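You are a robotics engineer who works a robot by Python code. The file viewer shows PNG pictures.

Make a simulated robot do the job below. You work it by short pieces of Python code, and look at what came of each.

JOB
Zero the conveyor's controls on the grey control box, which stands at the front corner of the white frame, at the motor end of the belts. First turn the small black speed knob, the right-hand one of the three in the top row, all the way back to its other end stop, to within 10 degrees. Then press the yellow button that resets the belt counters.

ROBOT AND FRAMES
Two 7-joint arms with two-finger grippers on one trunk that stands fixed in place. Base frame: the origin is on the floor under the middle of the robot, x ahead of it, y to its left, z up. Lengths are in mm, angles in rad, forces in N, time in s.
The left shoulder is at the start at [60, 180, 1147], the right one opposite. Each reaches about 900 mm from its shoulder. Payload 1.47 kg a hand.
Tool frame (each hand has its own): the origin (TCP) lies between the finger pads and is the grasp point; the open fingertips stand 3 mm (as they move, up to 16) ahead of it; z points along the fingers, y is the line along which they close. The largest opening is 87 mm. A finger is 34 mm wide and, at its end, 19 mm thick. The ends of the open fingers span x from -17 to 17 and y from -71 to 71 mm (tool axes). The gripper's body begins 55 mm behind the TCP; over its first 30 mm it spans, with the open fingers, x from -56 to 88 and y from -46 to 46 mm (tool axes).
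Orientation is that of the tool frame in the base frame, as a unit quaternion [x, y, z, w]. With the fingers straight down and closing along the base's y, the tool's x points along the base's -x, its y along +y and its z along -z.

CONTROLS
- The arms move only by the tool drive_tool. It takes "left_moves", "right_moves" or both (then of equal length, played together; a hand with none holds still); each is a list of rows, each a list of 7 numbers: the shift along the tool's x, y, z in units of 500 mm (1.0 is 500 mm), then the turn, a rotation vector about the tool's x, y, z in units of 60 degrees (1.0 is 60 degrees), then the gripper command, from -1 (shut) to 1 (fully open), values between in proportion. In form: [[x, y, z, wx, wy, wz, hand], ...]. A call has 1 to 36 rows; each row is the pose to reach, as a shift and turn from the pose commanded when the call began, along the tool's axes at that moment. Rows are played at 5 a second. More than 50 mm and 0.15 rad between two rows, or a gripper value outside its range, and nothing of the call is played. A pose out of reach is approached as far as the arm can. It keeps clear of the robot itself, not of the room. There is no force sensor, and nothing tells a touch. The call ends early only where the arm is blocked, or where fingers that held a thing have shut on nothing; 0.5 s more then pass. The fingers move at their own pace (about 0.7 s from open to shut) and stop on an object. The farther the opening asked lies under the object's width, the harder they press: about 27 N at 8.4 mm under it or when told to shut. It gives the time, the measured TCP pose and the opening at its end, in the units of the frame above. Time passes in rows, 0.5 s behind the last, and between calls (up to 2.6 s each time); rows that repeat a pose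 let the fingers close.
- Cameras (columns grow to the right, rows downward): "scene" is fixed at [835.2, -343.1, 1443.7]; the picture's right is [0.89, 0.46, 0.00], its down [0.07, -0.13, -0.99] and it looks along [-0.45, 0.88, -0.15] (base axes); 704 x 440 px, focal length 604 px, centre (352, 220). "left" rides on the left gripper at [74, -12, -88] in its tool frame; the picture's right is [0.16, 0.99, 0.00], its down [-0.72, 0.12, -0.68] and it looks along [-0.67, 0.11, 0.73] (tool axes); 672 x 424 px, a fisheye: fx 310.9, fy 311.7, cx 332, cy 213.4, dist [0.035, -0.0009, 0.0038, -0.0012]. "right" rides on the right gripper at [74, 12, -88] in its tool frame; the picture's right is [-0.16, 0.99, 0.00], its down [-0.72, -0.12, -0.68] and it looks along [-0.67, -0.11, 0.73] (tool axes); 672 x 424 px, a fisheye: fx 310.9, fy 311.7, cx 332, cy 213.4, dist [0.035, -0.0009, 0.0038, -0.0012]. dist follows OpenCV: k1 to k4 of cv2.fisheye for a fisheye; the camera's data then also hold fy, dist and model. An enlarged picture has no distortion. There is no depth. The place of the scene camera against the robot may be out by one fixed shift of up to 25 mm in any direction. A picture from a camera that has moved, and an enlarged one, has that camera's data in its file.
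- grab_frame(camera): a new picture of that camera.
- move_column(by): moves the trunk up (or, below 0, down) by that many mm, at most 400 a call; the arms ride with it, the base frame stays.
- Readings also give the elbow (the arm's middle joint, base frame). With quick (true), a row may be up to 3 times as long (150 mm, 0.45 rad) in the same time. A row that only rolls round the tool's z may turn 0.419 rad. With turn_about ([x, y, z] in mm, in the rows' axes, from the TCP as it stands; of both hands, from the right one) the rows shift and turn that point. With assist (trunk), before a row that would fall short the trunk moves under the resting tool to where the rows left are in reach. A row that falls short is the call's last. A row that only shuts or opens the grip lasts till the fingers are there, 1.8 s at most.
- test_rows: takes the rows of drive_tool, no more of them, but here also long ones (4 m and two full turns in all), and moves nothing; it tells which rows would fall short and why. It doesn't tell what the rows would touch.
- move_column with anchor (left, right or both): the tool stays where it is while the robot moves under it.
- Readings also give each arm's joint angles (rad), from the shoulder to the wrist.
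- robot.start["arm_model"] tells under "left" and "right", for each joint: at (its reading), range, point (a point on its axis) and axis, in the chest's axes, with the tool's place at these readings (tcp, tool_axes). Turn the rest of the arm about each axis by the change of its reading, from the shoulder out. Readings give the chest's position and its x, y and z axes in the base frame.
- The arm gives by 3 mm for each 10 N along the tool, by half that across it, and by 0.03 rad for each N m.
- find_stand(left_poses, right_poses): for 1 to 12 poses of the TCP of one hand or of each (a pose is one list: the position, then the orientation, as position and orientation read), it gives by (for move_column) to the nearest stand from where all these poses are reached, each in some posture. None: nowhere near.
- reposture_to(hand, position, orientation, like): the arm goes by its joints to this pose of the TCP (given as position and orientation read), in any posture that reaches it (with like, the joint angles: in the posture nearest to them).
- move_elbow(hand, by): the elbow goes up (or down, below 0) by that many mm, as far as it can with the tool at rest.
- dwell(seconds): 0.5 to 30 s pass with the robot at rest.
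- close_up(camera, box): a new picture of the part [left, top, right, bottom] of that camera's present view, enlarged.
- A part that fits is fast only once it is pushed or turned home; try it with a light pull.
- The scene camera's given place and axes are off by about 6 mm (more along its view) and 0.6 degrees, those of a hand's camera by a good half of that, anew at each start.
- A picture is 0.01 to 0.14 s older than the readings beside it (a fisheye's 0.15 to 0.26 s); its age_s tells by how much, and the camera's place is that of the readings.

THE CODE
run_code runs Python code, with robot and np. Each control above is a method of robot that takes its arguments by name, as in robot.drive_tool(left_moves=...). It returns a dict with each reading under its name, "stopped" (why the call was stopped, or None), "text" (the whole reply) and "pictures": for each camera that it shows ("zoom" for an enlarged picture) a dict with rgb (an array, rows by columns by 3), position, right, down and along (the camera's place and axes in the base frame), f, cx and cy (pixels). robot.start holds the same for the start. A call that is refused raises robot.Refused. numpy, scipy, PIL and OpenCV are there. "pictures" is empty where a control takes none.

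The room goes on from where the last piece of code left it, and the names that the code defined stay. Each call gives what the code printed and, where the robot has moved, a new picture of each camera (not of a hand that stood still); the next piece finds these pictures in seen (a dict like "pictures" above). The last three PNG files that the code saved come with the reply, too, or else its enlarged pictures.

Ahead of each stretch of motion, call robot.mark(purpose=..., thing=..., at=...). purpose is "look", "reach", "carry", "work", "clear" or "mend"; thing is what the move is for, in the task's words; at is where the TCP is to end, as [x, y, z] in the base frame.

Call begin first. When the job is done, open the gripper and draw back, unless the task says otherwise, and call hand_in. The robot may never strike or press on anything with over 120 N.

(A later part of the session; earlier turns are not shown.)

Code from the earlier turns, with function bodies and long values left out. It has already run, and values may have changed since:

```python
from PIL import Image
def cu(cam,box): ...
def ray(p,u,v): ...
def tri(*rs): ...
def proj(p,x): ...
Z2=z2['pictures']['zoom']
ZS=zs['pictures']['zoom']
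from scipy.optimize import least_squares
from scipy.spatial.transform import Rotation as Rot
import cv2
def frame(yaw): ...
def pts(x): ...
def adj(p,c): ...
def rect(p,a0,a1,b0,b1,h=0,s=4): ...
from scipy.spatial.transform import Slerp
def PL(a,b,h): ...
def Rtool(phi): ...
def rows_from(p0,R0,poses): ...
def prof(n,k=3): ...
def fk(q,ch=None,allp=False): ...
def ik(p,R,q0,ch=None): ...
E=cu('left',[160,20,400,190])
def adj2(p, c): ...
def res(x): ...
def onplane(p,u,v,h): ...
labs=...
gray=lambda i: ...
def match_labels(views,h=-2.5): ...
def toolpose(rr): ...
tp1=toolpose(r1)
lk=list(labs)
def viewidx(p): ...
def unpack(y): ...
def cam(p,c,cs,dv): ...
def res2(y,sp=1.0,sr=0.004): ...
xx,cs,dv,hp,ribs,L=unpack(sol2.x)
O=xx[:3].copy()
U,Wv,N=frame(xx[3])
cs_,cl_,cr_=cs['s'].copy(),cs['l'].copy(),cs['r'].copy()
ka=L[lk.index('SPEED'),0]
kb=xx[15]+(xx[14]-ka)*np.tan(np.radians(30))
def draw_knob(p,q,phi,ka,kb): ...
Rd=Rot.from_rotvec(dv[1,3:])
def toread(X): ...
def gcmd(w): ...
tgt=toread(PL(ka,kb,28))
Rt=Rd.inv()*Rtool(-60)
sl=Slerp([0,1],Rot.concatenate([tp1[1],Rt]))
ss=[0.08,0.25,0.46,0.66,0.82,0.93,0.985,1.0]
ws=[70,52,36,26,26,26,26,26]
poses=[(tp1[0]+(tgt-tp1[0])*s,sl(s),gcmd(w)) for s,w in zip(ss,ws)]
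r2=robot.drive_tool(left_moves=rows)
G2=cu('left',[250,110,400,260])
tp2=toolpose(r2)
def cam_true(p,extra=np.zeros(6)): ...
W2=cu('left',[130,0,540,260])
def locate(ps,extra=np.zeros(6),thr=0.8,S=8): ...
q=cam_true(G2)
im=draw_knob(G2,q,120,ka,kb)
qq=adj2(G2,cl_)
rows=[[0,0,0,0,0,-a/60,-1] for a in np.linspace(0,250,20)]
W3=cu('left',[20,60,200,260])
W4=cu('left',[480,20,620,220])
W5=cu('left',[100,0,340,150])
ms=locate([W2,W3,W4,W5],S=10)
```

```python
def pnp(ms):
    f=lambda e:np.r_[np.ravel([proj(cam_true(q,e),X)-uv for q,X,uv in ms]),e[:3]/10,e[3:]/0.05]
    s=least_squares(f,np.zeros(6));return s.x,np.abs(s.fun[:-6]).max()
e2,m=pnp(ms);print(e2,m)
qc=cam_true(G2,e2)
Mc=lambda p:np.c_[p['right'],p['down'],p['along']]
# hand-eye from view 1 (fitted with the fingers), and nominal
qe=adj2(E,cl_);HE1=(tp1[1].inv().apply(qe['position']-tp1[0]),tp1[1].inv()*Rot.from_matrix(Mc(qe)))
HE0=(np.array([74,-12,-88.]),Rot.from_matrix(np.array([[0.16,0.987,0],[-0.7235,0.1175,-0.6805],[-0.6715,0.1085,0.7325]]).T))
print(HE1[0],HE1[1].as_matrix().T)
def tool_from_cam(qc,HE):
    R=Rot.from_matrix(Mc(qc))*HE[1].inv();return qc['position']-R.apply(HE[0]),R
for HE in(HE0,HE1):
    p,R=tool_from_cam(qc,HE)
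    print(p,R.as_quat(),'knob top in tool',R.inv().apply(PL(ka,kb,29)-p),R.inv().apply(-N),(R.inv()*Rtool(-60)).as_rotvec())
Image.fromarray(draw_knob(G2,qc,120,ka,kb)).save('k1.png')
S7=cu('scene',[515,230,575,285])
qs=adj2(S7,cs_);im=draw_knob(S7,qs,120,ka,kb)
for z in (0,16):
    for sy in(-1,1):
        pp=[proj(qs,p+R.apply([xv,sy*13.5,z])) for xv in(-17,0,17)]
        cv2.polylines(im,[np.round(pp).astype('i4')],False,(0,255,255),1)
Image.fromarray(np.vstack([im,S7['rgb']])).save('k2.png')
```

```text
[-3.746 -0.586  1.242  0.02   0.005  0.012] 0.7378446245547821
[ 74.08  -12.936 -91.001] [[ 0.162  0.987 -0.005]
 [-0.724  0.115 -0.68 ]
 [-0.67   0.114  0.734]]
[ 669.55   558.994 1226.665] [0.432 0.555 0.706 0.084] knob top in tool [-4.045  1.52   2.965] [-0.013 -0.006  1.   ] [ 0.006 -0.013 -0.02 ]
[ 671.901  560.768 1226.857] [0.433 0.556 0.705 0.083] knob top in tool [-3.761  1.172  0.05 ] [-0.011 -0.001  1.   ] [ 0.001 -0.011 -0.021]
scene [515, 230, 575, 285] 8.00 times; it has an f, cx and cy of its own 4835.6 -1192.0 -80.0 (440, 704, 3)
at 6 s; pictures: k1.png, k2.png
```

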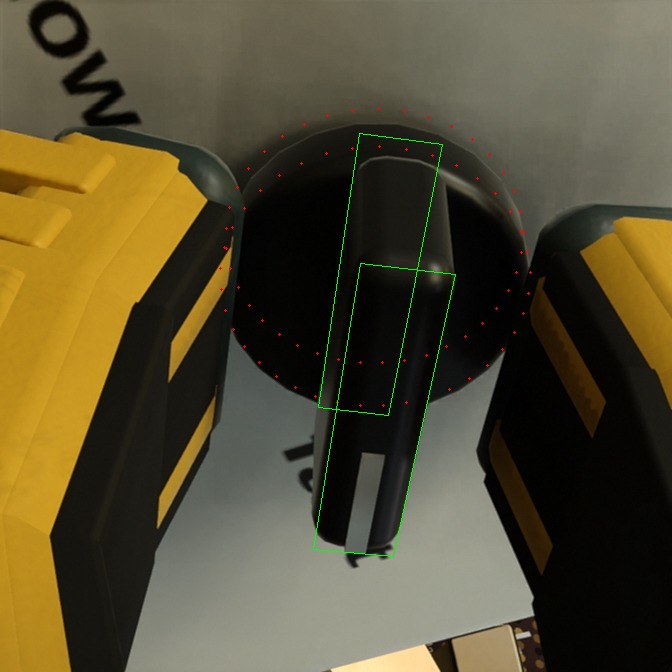

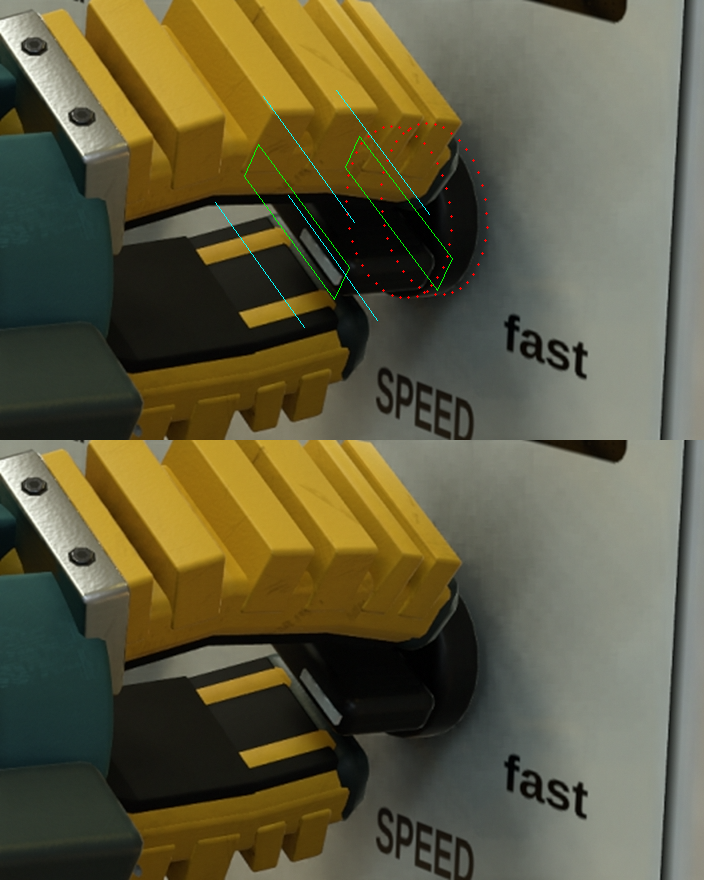

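```python
hl=[(233,237),(230,280),(172,344),(170,381),(216,386),(213,424),(160,498),(158,529)]
sc=[(283,227),(292,240),(197,251),(206,264),(326,290),(334,304),(239,314),(248,328)]
Rk=Rtool(-60);K=PL(ka,kb,29);PP=[]
for a,b in zip(hl,sc):
    X,e=tri(ray(qc,*a),ray(qs,*b));PP.append(Rk.inv().apply(X-K));print(PP[-1],e)
print(np.mean(PP,0))
# right pad: same x as the left pad's points
hr=[(544,277),(530,316),(606,402),(593,436),(499,420),(489,453),(552,547),(543,573)]
for a,P in zip(hr,PP):
    o,d=ray(qc,*a);o=Rk.inv().apply(o-K);d=Rk.inv().apply(d)
    t=((P[0]-o[0])*d[0]+(P[2]-o[2])*d[2])/(d[0]**2+d[2]**2);X=o+t*d;print(X,(X[1]+P[1])/2)
print('mark',[Rk.inv().apply(tri(ray(qc,*a),ray(adj2(ZS,cs_),*b))[0]-K) for a,b in(((373,454),(263,192)),((355,553),(298,242)))])
print((tp2[1].inv()*Rk).as_rotvec())
```

```text
[ 12.267 -14.345   9.56 ] [0.5, 0.5]
[  8.147 -14.111   9.024] [0.7, 0.7]
[ 12.41  -18.361  -7.495] [0.1, 0.1]
[  8.727 -18.332  -7.585] [0.1, 0.1]
[ -4.78  -14.74    9.336] [0.5, 0.5]
[ -8.895 -14.577   8.556] [0.7, 0.7]
[ -4.542 -18.701  -7.63 ] [0.1, 0.1]
[ -8.282 -18.732  -7.768] [0.1, 0.1]
[  1.881 -16.487   0.75 ]
[11.733 13.755  9.215] -0.2948080004240534
[ 7.651 13.317  8.681] -0.39697049090267544
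[11.633 17.107 -8.103] -0.6271389670455516
[ 7.975 16.948 -8.207] -0.6921444067702947
[-5.347 13.118  8.872] -0.8110242095723468
[-9.264 12.854  8.238] -0.8611081496557116
[-5.315 16.573 -8.394] -1.0642269238552764
[-8.835 16.568 -8.337] -1.0818533536204793
mark [array([-3.336,  0.11 , -0.336]), array([-16.642,   0.09 ,  -0.439])]
[ 0.003 -0.006 -0.022]
at 6 s; pictures: none, as the robot has not moved
```

```python
d=np.array([-2.2,0.7,1.0]);w=np.array([0.003,-0.007,-0.022])
row=lambda d,w,g:[float(v) for v in list(np.array(d)/500)+list(np.array(w)/np.radians(60))+[g]]
robot.mark(purpose='reach',thing='small black speed knob',at=[float(v) for v in tp2[0]+tp2[1].apply(d)])
r3=robot.drive_tool(left_moves=[row(d,w,gcmd(18)),row(d,w,-1)]);print(r3['text'])
G3=cu('left',[250,110,400,260])
S8=cu('scene',[490,215,590,300])
```

```text
time: 7.0
left_position: [674.2, 558.3, 1225.3]
left_orientation: [0.428, 0.56, 0.703, 0.093]
left_grip_width: 2.5
left_joint angles: [0.246, 0.524, -0.213, 1.597, 0.469, -0.826, -2.649]
left_elbow: [265.0, 338.2, 1406.9]
right_position: [465.6, 13.3, 1361.7]
right_orientation: [-0.001, 1.0, 0.0, 0.0]
right_grip_width: 86.5
right_joint angles: [-0.661, 0.408, 0.019, 1.283, -0.279, 1.672, 0.681]
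right_elbow: [201.7, -184.3, 1486.0]
left joints allow a turn about the tool's z of: [3.491, -6.283]
trunk travel left (down, up): [-146.0, 84.0]
chest position: [30.1, -0.5, 1146.0]
chest axes: [[1.0, 0.0, 0.0002], [0.0, 1.0, 0.0003], [-0.0002, -0.0003, 1.0]]
left [250, 110, 400, 260] 4.25 times; it has an f, cx and cy of its own 1321.7 368.3 466.0 (672, 672, 3)
scene [490, 215, 590, 300] 5.18 times; it has an f, cx and cy of its own 3128.9 -621.2 25.9 (440, 704, 3)
at 7 s; pictures: scene, left, 046_zoom.png, 047_zoom.png
```

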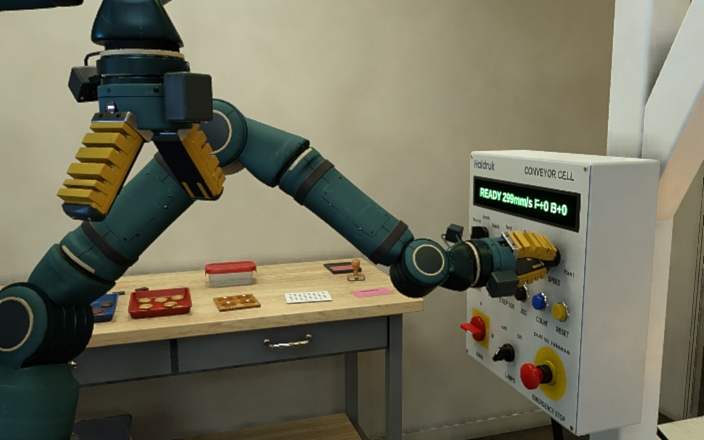

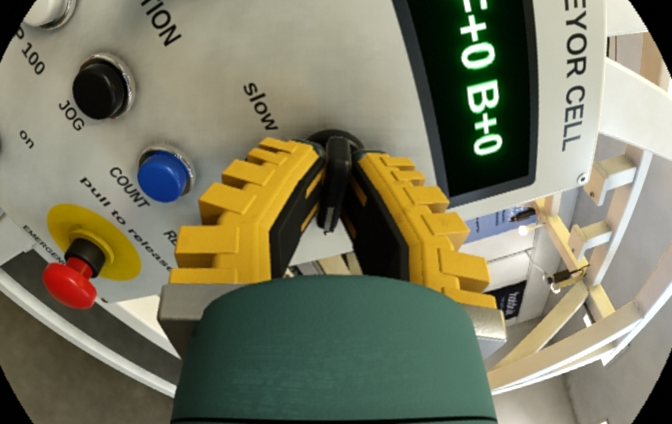

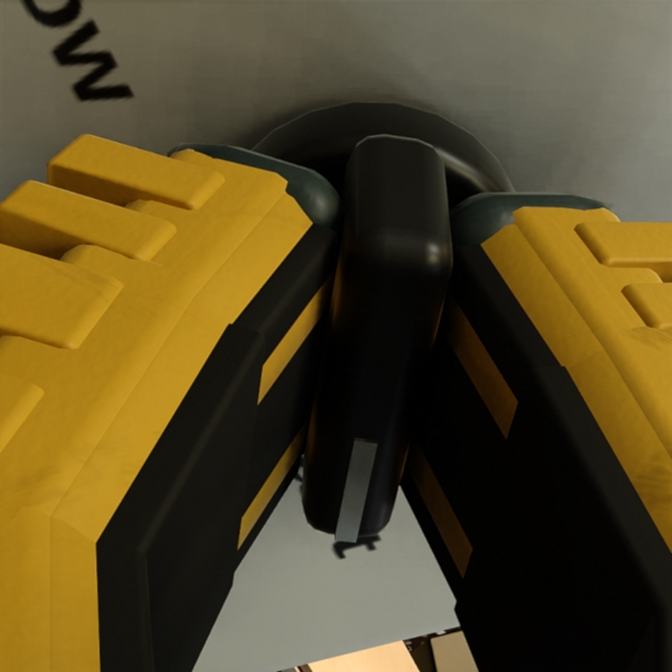

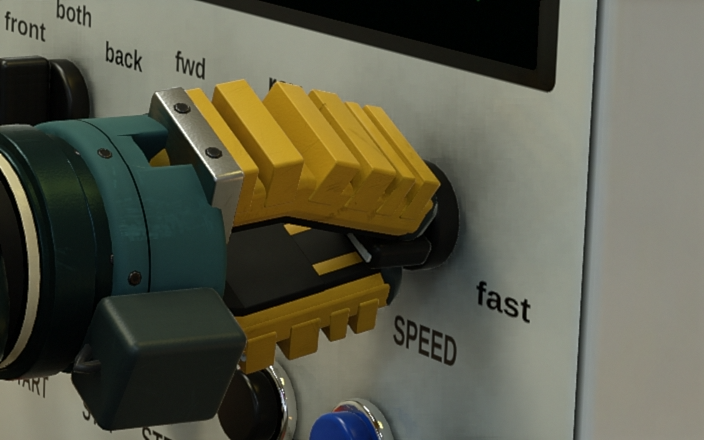

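```python
ss=prof(20,4);rows=[[0,0,0,0,0,float(-240*s/60),-1] for s in ss]
print(np.diff(ss).max()*240);t=robot.test_rows(left_moves=rows)['text'];print(t)
assert t=='every row is in reach'
robot.mark(purpose='work',thing='small black speed knob',at=r3['left_position'])
r4=robot.drive_tool(left_moves=rows);print(r4['text'])
G4=cu('left',[250,110,400,260])
S9=cu('scene',[465,170,605,300])
```

```text
14.117647058823533
every row is in reach
time: 11.2
left_position: [674.5, 558.3, 1225.6]
left_orientation: [0.7, -0.089, 0.43, -0.563]
left_grip_width: 1.9
left_joint angles: [1.031, 0.714, 0.962, 1.599, 0.349, -1.045, 0.944]
left_elbow: [215.8, 459.4, 1322.0]
right_position: [465.7, 13.6, 1361.7]
right_orientation: [-0.001, 1.0, 0.0, 0.0]
right_grip_width: 86.5
right_joint angles: [-0.66, 0.408, 0.017, 1.285, -0.279, 1.67, 0.681]
right_elbow: [202.1, -184.7, 1482.2]
left joints allow a turn about the tool's z of: [6.283, -3.665]
trunk travel left (down, up): [-146.0, 84.0]
chest position: [30.6, -0.8, 1147.5]
chest axes: [[1.0, 0.0, 0.0001], [0.0, 1.0, 0.0001], [-0.0001, -0.0001, 1.0]]
left [250, 110, 400, 260] 4.25 times; it has an f, cx and cy of its own 1321.7 368.3 466.0 (672, 672, 3)
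scene [465, 170, 605, 300] 3.38 times; it has an f, cx and cy of its own 2045.8 -267.4 169.2 (440, 704, 3)
at 11 s; pictures: scene, left, 051_zoom.png, 052_zoom.png
```

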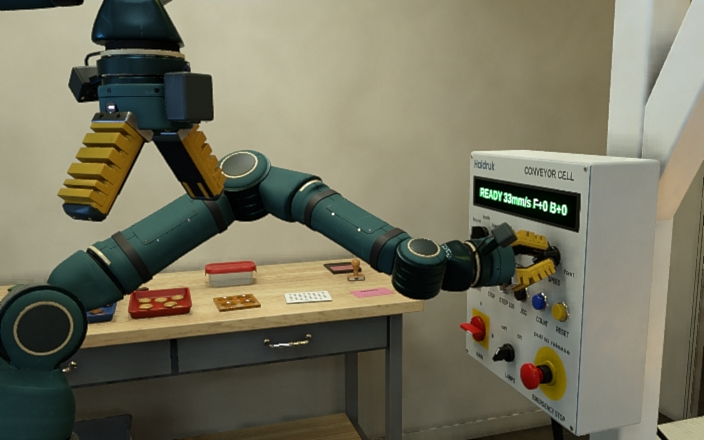

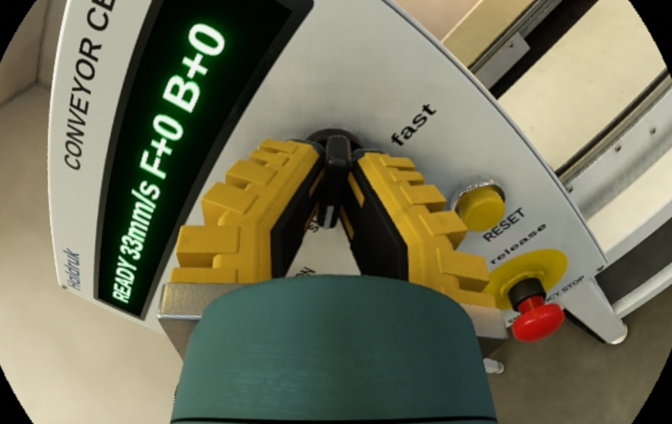

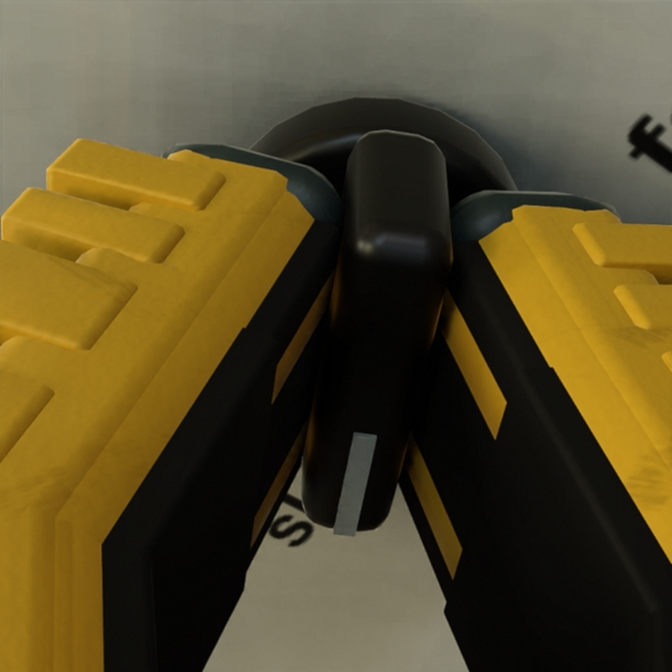

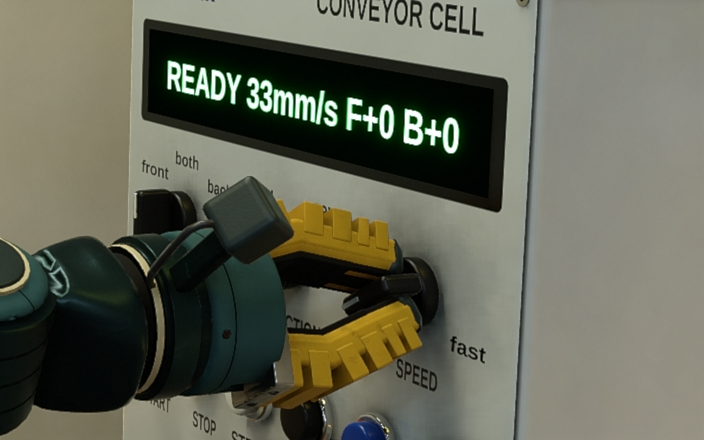

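```python
def phi_of(rr):
    xa=Rot.from_quat(rr['left_orientation']).apply([1,0,0]);return np.degrees(np.arctan2(xa@U,xa@Wv))
print(phi_of(r3),phi_of(r4))
robot.mark(purpose='work',thing='small black speed knob',at=r4['left_position'])
r5=robot.drive_tool(left_moves=[[0,0,0,0,0,-a/60,-1] for a in (2.5,4.5,6)]);print(r5['text'],phi_of(r5))
G5=cu('left',[250,110,400,260])
S10=cu('scene',[465,170,605,300])
```

```text
-60.14575895114701 59.874252381356115
time: 12.0
left_position: [674.3, 558.0, 1225.8]
left_orientation: [0.704, -0.062, 0.453, -0.543]
left_grip_width: 3.4
left_joint angles: [1.045, 0.724, 0.988, 1.6, 0.346, -1.045, 1.005]
left_elbow: [217.3, 460.4, 1319.0]
right_position: [465.4, 13.4, 1361.8]
right_orientation: [-0.001, 1.0, 0.0, 0.0]
right_grip_width: 86.5
right_joint angles: [-0.66, 0.408, 0.017, 1.285, -0.279, 1.67, 0.681]
right_elbow: [202.1, -184.7, 1482.2]
left joints allow a turn about the tool's z of: [6.283, -3.491]
trunk travel left (down, up): [-146.0, 84.0]
chest position: [30.4, -1.0, 1147.5]
chest axes: [[1.0, 0.0, 0.0003], [0.0, 1.0, 0.0002], [-0.0003, -0.0002, 1.0]] 55.1960462931428
left [250, 110, 400, 260] 4.25 times; it has an f, cx and cy of its own 1321.7 368.3 466.0 (672, 672, 3)
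scene [465, 170, 605, 300] 3.38 times; it has an f, cx and cy of its own 2045.8 -267.4 169.2 (440, 704, 3)
at 12 s; pictures: scene, left, 055_zoom.png, 056_zoom.png
```

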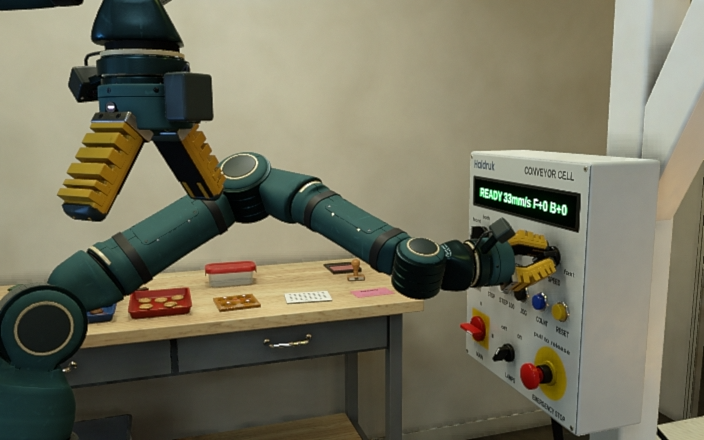

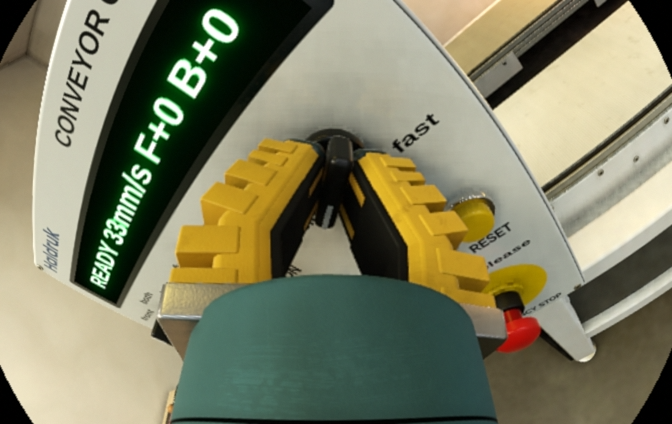

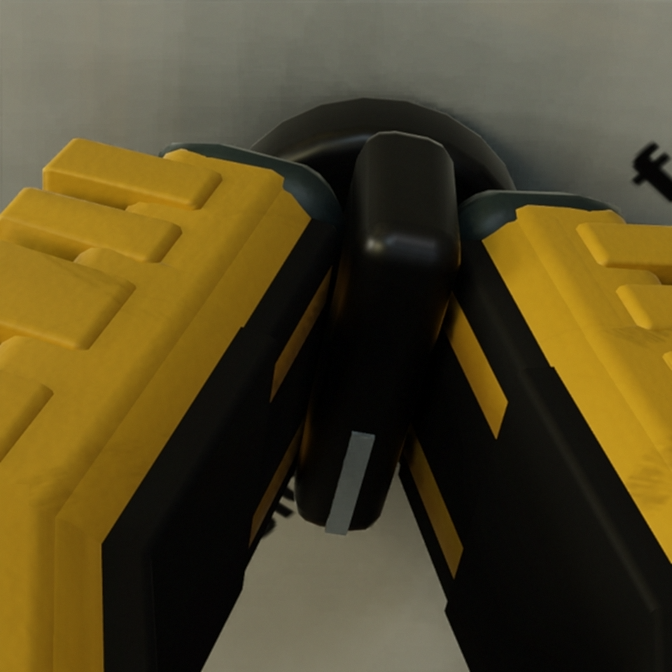

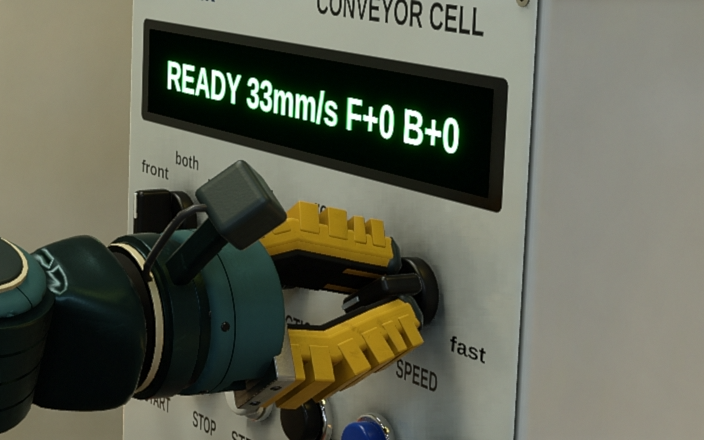

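```python
pc=np.mean([r3['left_position'],r4['left_position'],r5['left_position']],0);Rc=Rtool(54)
print([(pc-O)@v for v in(U,Wv,N)])
rel=lambda a,b,h:pc+(a-ka)*U+(b-kb)*Wv+(h-29)*N
ya,yb=127.3,-22.2
way=[(ka,kb,29,26),(ka,kb,38,26),(ka,kb,54,26),(ka+1,kb-3,65,26),(107,40,69,14),(114,19,68,0),(121,-3,63,0),(125.5,-16,54,0),(ya,-21,45,0),(ya,yb,40,0)]
rows=rows_from(pc,Rc,[(rel(a,b,h),Rc,gcmd(w)) for a,b,h,w in way])
t=robot.test_rows(left_moves=rows)['text'];print(t);assert t=='every row is in reach'
robot.mark(purpose='reach',thing='yellow reset button',at=[float(v) for v in rel(ya,yb,40)])
r6=robot.drive_tool(left_moves=rows);print(r6['text'],rel(ya,yb,40))
G6=cu('left',[250,80,400,230])
S11=cu('scene',[500,235,600,345])
```

```text
[np.float64(101.72509706546761), np.float64(55.74450930253738), np.float64(29.176415641770884)]
every row is in reach
time: 14.8
left_position: [685.3, 533.2, 1147.5]
left_orientation: [0.704, -0.055, 0.46, -0.538]
left_grip_width: 0.2
left_joint angles: [1.0, 0.873, 0.93, 1.628, 0.211, -1.175, 1.094]
left_elbow: [244.5, 471.9, 1270.7]
right_position: [466.0, 13.7, 1361.6]
right_orientation: [-0.001, 1.0, 0.0, 0.0]
right_grip_width: 86.5
right_joint angles: [-0.66, 0.408, 0.017, 1.285, -0.279, 1.67, 0.681]
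right_elbow: [202.1, -184.7, 1482.2]
left joints allow a turn about the tool's z of: [6.283, -3.316]
trunk travel left (down, up): [-146.0, 84.0]
chest position: [30.8, -0.7, 1147.5]
chest axes: [[1.0, 0.0, -0.0001], [0.0, 1.0, -0.0001], [0.0001, 0.0001, 1.0]] [ 684.381  532.519 1147.278]
left [250, 80, 400, 230] 4.15 times; it has an f, cx and cy of its own 1291.1 368.5 599.8 (672, 672, 3)
scene [500, 235, 600, 345] 4.00 times; it has an f, cx and cy of its own 2417.8 -440.0 -60.0 (440, 704, 3)
at 15 s; pictures: scene, left, 060_zoom.png, 061_zoom.png
```

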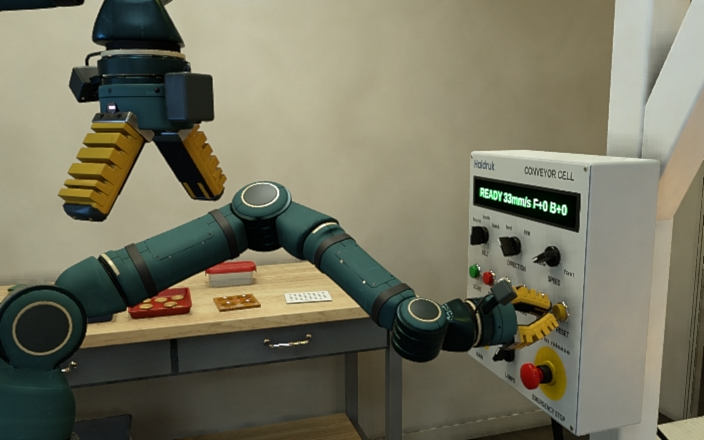

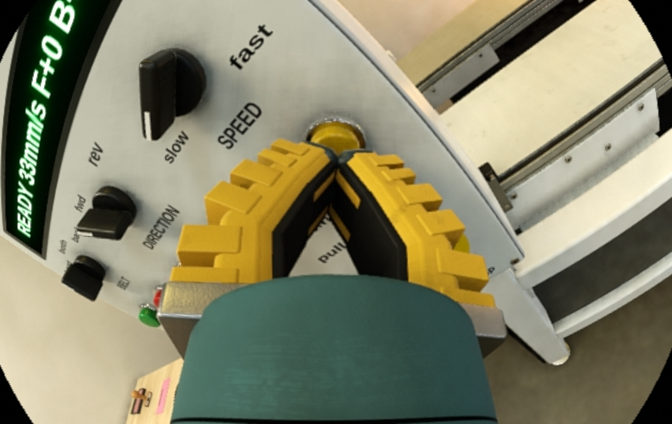

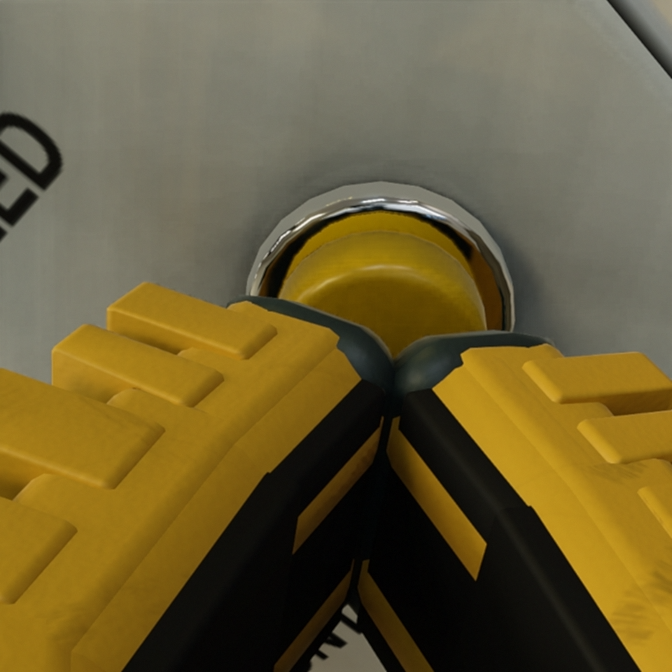

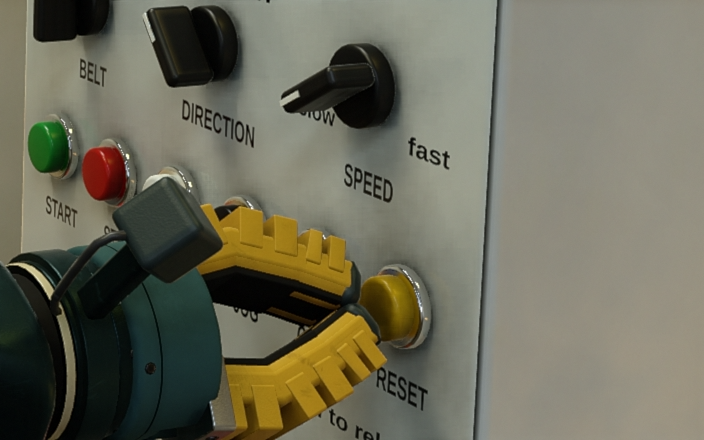

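```python
tp6=toolpose(r6)
S12=cu('scene',[530,285,590,340]);qs=adj2(S12,cs_);im=S12['rgb'].copy()
for h,r_ in((9.5,11),(3,15),(hp,15)):
    for a in np.linspace(0,2*np.pi,40): cv2.circle(im,tuple(np.round(proj(qs,PL(ya+r_*np.cos(a),yb+r_*np.sin(a),h))).astype(int)),1,(255,0,0),-1)
for z in (14,):
    pp=[proj(qs,tp6[0]+tp6[1].apply([xv,yv,z])) for xv,yv in((-15,-10),(-15,10),(15,10),(15,0),(-15,0),(15,0),(15,-10))]
    cv2.polylines(im,[np.round(pp).astype('i4')],True,(0,255,255),1)
Image.fromarray(np.vstack([im,S12['rgb']])).save('k2.png')
print([(tp6[0]-O)@v for v in(U,Wv,N)])
```

```text
scene [530, 285, 590, 340] 8.00 times; it has an f, cx and cy of its own 4835.6 -1312.0 -520.0 (440, 704, 3)
[np.float64(127.17882060068261), np.float64(-22.322157364129225), np.float64(39.044330110928584)]
at 15 s; pictures: k2.png
```

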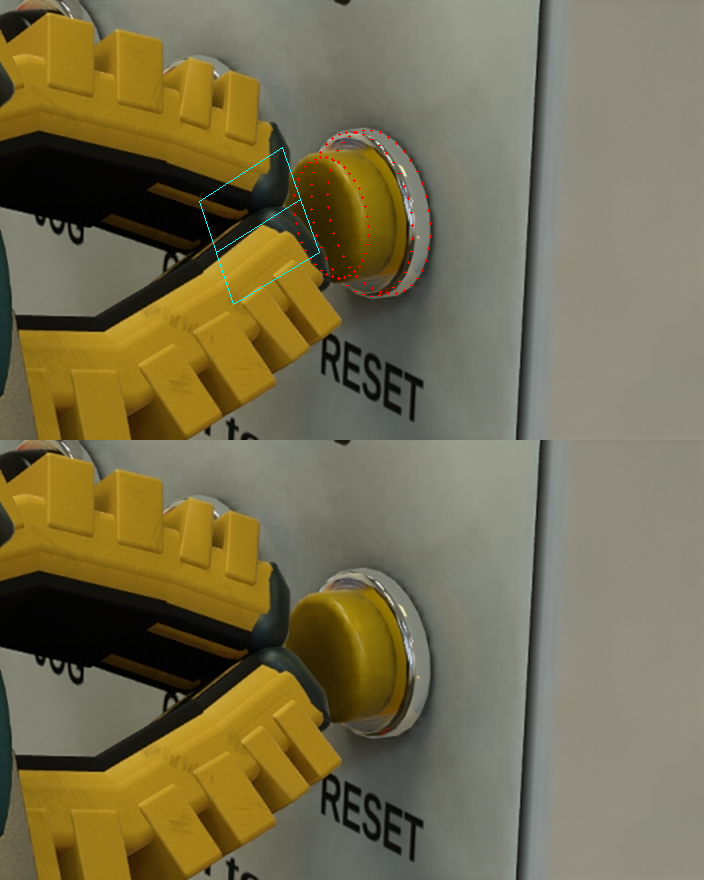

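```python
p6=rel(ya,yb,40)
way=[(0.6,34),(1.2,28),(1.2,24),(1.2,21),(1.2,19)]
rows=rows_from(p6,Rc,[(rel(ya,yb+db,h),Rc,-1) for db,h in way])
p7=rel(ya,yb+1.2,19)
robot.mark(purpose='work',thing='yellow reset button',at=[float(v) for v in p7])
r7=robot.drive_tool(left_moves=rows);print(r7['text'])
print([(np.array(r7['left_position'])-O)@v for v in(U,Wv,N)])
S13=cu('scene',[530,285,590,340]);S14=cu('scene',[465,170,605,300])
```

```text
time: 15.9
left_position: [695.8, 545.9, 1148.7]
left_orientation: [0.705, -0.055, 0.46, -0.537]
left_grip_width: 0.2
left_joint angles: [0.981, 0.894, 0.92, 1.555, 0.213, -1.127, 1.08]
left_elbow: [249.1, 471.7, 1265.9]
right_position: [463.8, 14.8, 1362.5]
right_orientation: [-0.001, 1.0, 0.0, 0.001]
right_grip_width: 86.5
right_joint angles: [-0.66, 0.408, 0.017, 1.285, -0.279, 1.67, 0.681]
right_elbow: [202.1, -184.7, 1482.2]
left joints allow a turn about the tool's z of: [6.283, -3.316]
trunk travel left (down, up): [-146.0, 84.0]
chest position: [29.1, 0.1, 1145.9]
chest axes: [[1.0, 0.0, 0.0011], [0.0, 1.0, 0.0006], [-0.0011, -0.0006, 1.0]]
[np.float64(125.58762987656897), np.float64(-21.12215736412918), np.float64(22.642863344828267)]
scene [530, 285, 590, 340] 8.00 times; it has an f, cx and cy of its own 4835.6 -1312.0 -520.0 (440, 704, 3)
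scene [465, 170, 605, 300] 3.38 times; it has an f, cx and cy of its own 2045.8 -267.4 169.2 (440, 704, 3)
at 16 s; pictures: scene, left, 065_zoom.png, 066_zoom.png
```

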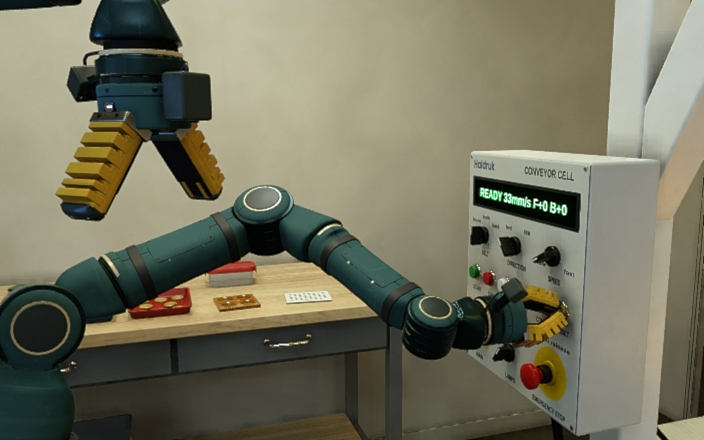

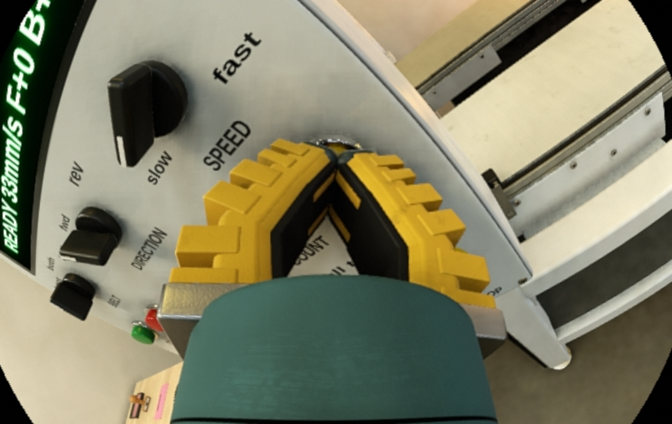

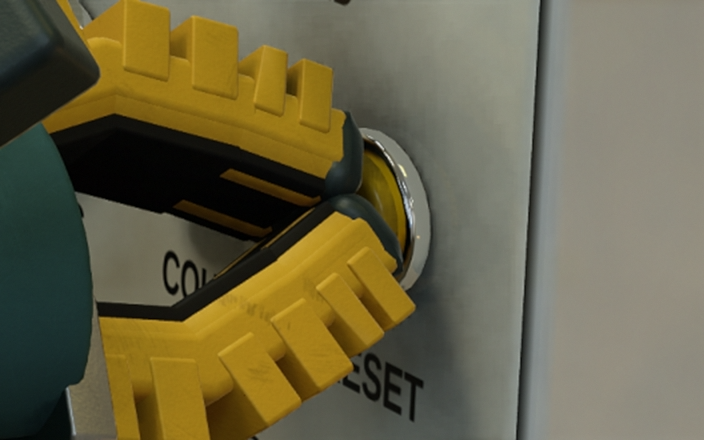

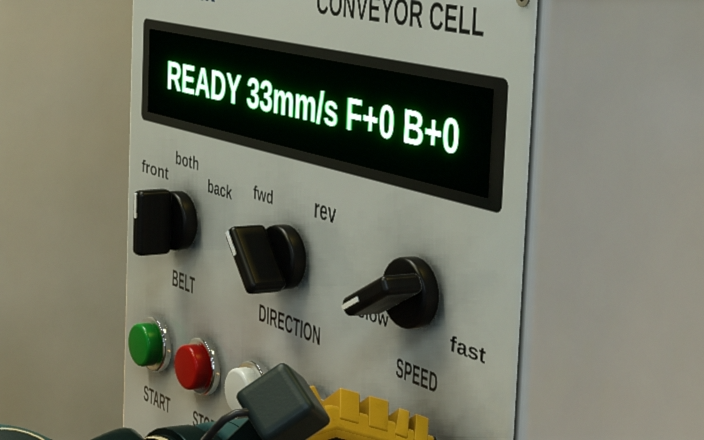

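```python
def warp_to(p,ref,box,s=5):
    uu,vv=np.meshgrid(np.arange(box[0],box[2],1/s),np.arange(box[1],box[3],1/s))
    k=p['f']/ref['f'];return cv2.remap(p['rgb'],((uu+.5-ref['cx'])*k+p['cx']-.5).astype('f4'),((vv+.5-ref['cy'])*k+p['cy']-.5).astype('f4'),cv2.INTER_CUBIC)
ims=[warp_to(p,S13,(320,120,440,300),4) for p in(Z2,S12,S13)]
im=np.hstack(ims);im=(255*(im/255.)**0.7).astype('u1')
Image.fromarray(im).save('b.png')
print(proj(qs,PL(ya,yb,9))-proj(qs,PL(ya,yb,10)))
G7=cu('left',[295,115,375,185])
```

```text
[ 4.642 -0.557]
left [295, 115, 375, 185] 8.06 times; it has an f, cx and cy of its own 2506.8 310.6 860.6 (672, 672, 3)
at 16 s; pictures: b.png
```

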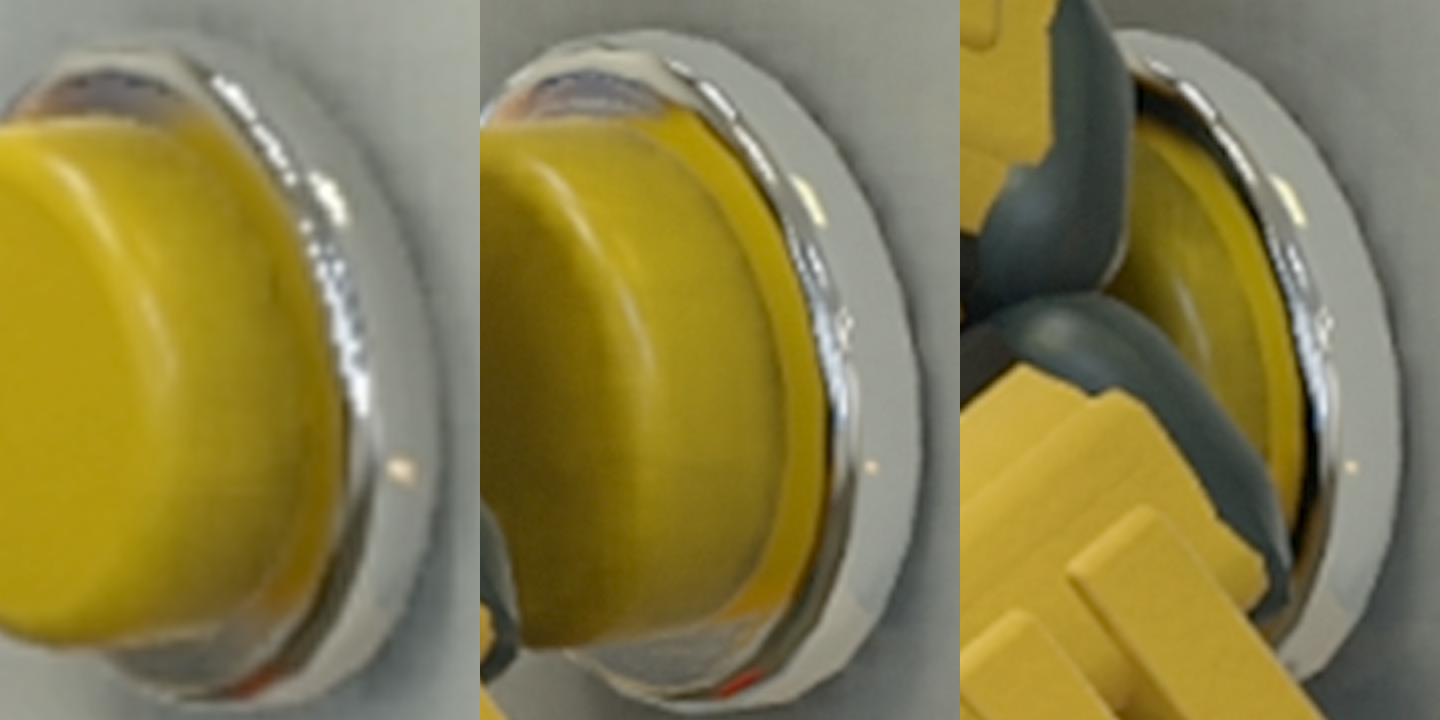

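```python
p8=rel(ya,yb+1.2,17)
robot.mark(purpose='work',thing='yellow reset button',at=[float(v) for v in p8])
r8=robot.drive_tool(left_moves=rows_from(p7,Rc,[(p8,Rc,-1)]));print(r8['text'])
print([(np.array(r8['left_position'])-O)@v for v in(U,Wv,N)])
S15=cu('scene',[530,285,590,340])
im=np.hstack([warp_to(p,S13,(320,120,440,300),4) for p in(S12,S13,S15)]);Image.fromarray((255*(im/255.)**0.7).astype('u1')).save('b.png')
```

```text
time: 16.4
left_position: [695.9, 546.1, 1148.7]
left_orientation: [0.704, -0.055, 0.46, -0.538]
left_grip_width: 0.2
left_joint angles: [0.981, 0.895, 0.92, 1.553, 0.209, -1.124, 1.08]
left_elbow: [250.7, 466.8, 1265.2]
right_position: [463.3, 14.3, 1362.7]
right_orientation: [-0.001, 1.0, 0.001, 0.001]
right_grip_width: 86.5
right_joint angles: [-0.66, 0.408, 0.017, 1.285, -0.279, 1.67, 0.681]
right_elbow: [202.1, -184.7, 1482.2]
left joints allow a turn about the tool's z of: [6.283, -3.316]
trunk travel left (down, up): [-146.0, 84.0]
chest position: [28.8, -0.3, 1146.0]
chest axes: [[1.0, 0.0, 0.0015], [0.0, 1.0, 0.001], [-0.0015, -0.001, 1.0]]
[np.float64(125.51645954396443), np.float64(-21.12215736412918), np.float64(22.430885082364913)]
scene [530, 285, 590, 340] 8.00 times; it has an f, cx and cy of its own 4835.6 -1312.0 -520.0 (440, 704, 3)
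at 16 s; pictures: scene, b.png
```

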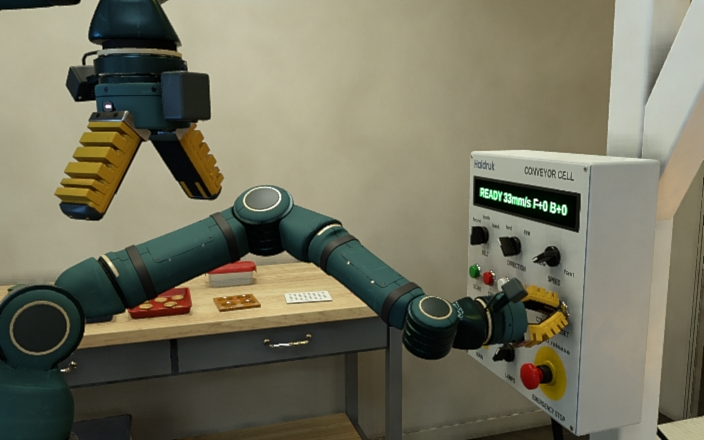

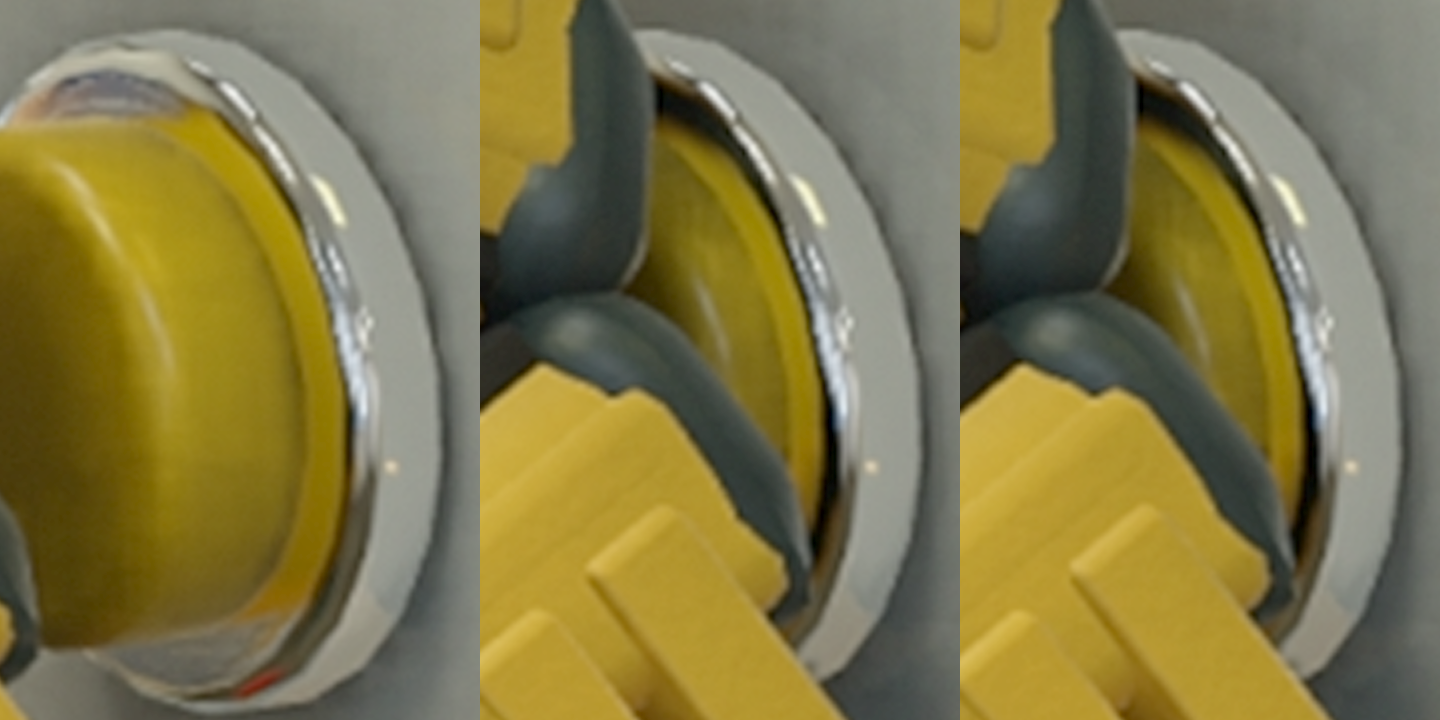

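```python
way=[(27,-1),(46,-1),(72,-1),(100,-0.4),(128,0.3),(151,1),(165,1),(170,1)]
rows=rows_from(p8,Rc,[(rel(ya,yb+1.2,h),Rc,g_) for h,g_ in way])
t=robot.test_rows(left_moves=rows)['text'];print(t);assert t=='every row is in reach'
robot.mark(purpose='clear',thing='yellow reset button',at=[float(v) for v in rel(ya,yb+1.2,170)])
r9=robot.drive_tool(left_moves=rows);print(r9['text'])
S16=cu('scene',[440,140,680,440]);S17=cu('scene',[515,235,585,290])
Image.fromarray(S16['rgb']).save('f0.png')
Image.fromarray(draw_knob(S17,adj2(S17,cs_),-120,ka,kb)).save('f1.png')
```

```text
every row is in reach
time: 18.4
left_position: [592.9, 442.5, 1149.4]
left_orientation: [0.703, -0.055, 0.46, -0.54]
left_grip_width: 87.1
left_joint angles: [1.075, 0.737, 1.004, 2.089, 0.274, -1.501, 1.182]
left_elbow: [209.8, 467.8, 1313.8]
right_position: [463.5, 14.9, 1361.6]
right_orientation: [-0.001, 1.0, 0.0, 0.0]
right_grip_width: 86.5
right_joint angles: [-0.661, 0.41, 0.019, 1.279, -0.279, 1.674, 0.681]
right_elbow: [200.7, -184.6, 1484.6]
left joints allow a turn about the tool's z of: [6.283, -3.142]
trunk travel left (down, up): [-146.0, 84.0]
chest position: [30.2, -0.6, 1146.1]
chest axes: [[1.0, 0.0, 0.0001], [0.0, 1.0, 0.0], [-0.0001, 0.0, 1.0]]
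scene [440, 140, 680, 440] 1.47 times; it has an f, cx and cy of its own 886.5 187.7 117.3 (440, 704, 3)
scene [515, 235, 585, 290] 8.00 times; it has an f, cx and cy of its own 4835.6 -1232.0 -120.0 (440, 704, 3)
at 18 s; pictures: scene, left, f0.png, f1.png
```

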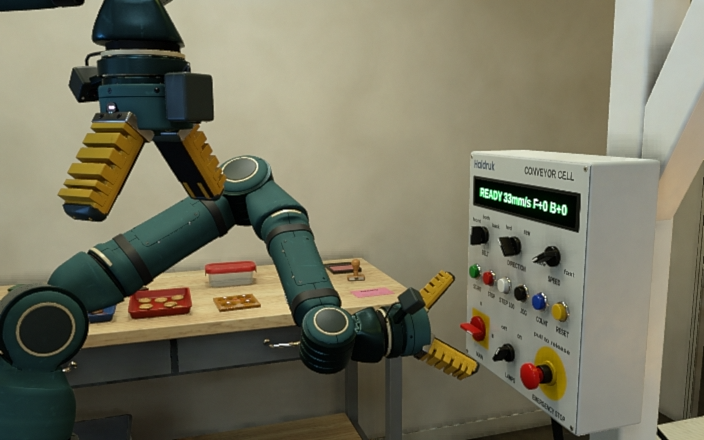

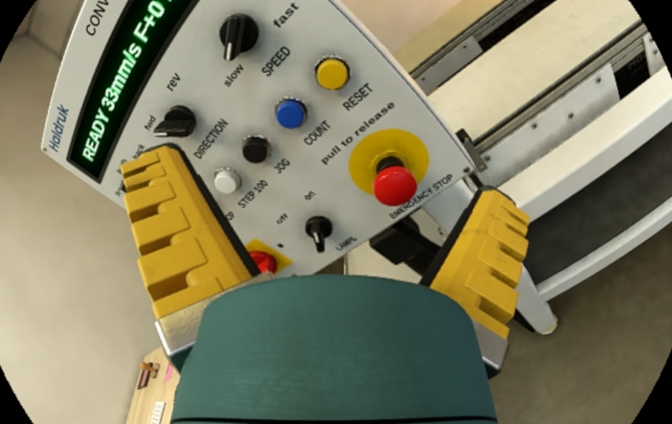

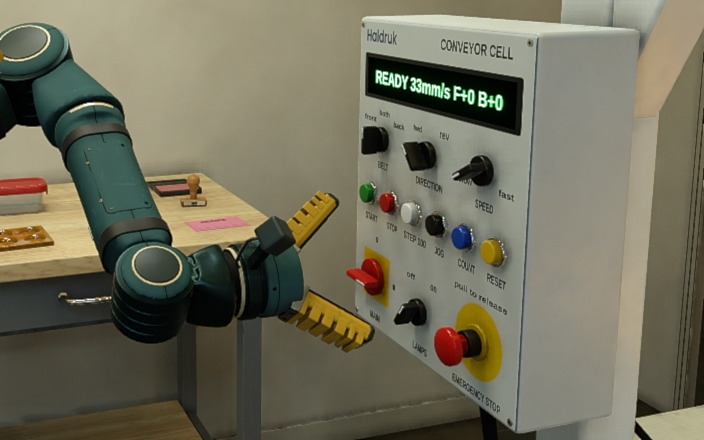

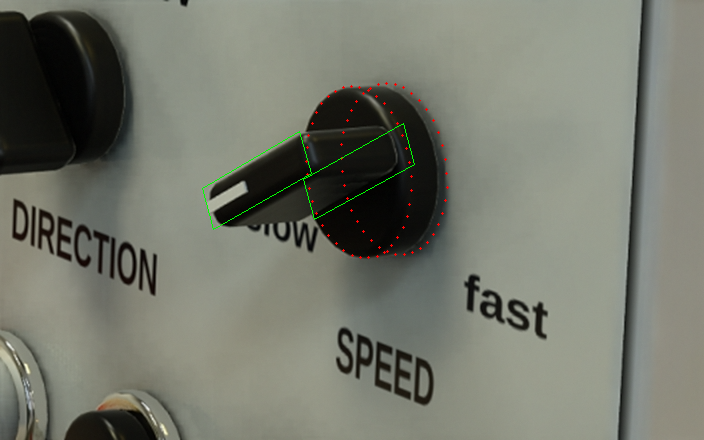

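Request:
hand_in()

```text
Handed in.
```

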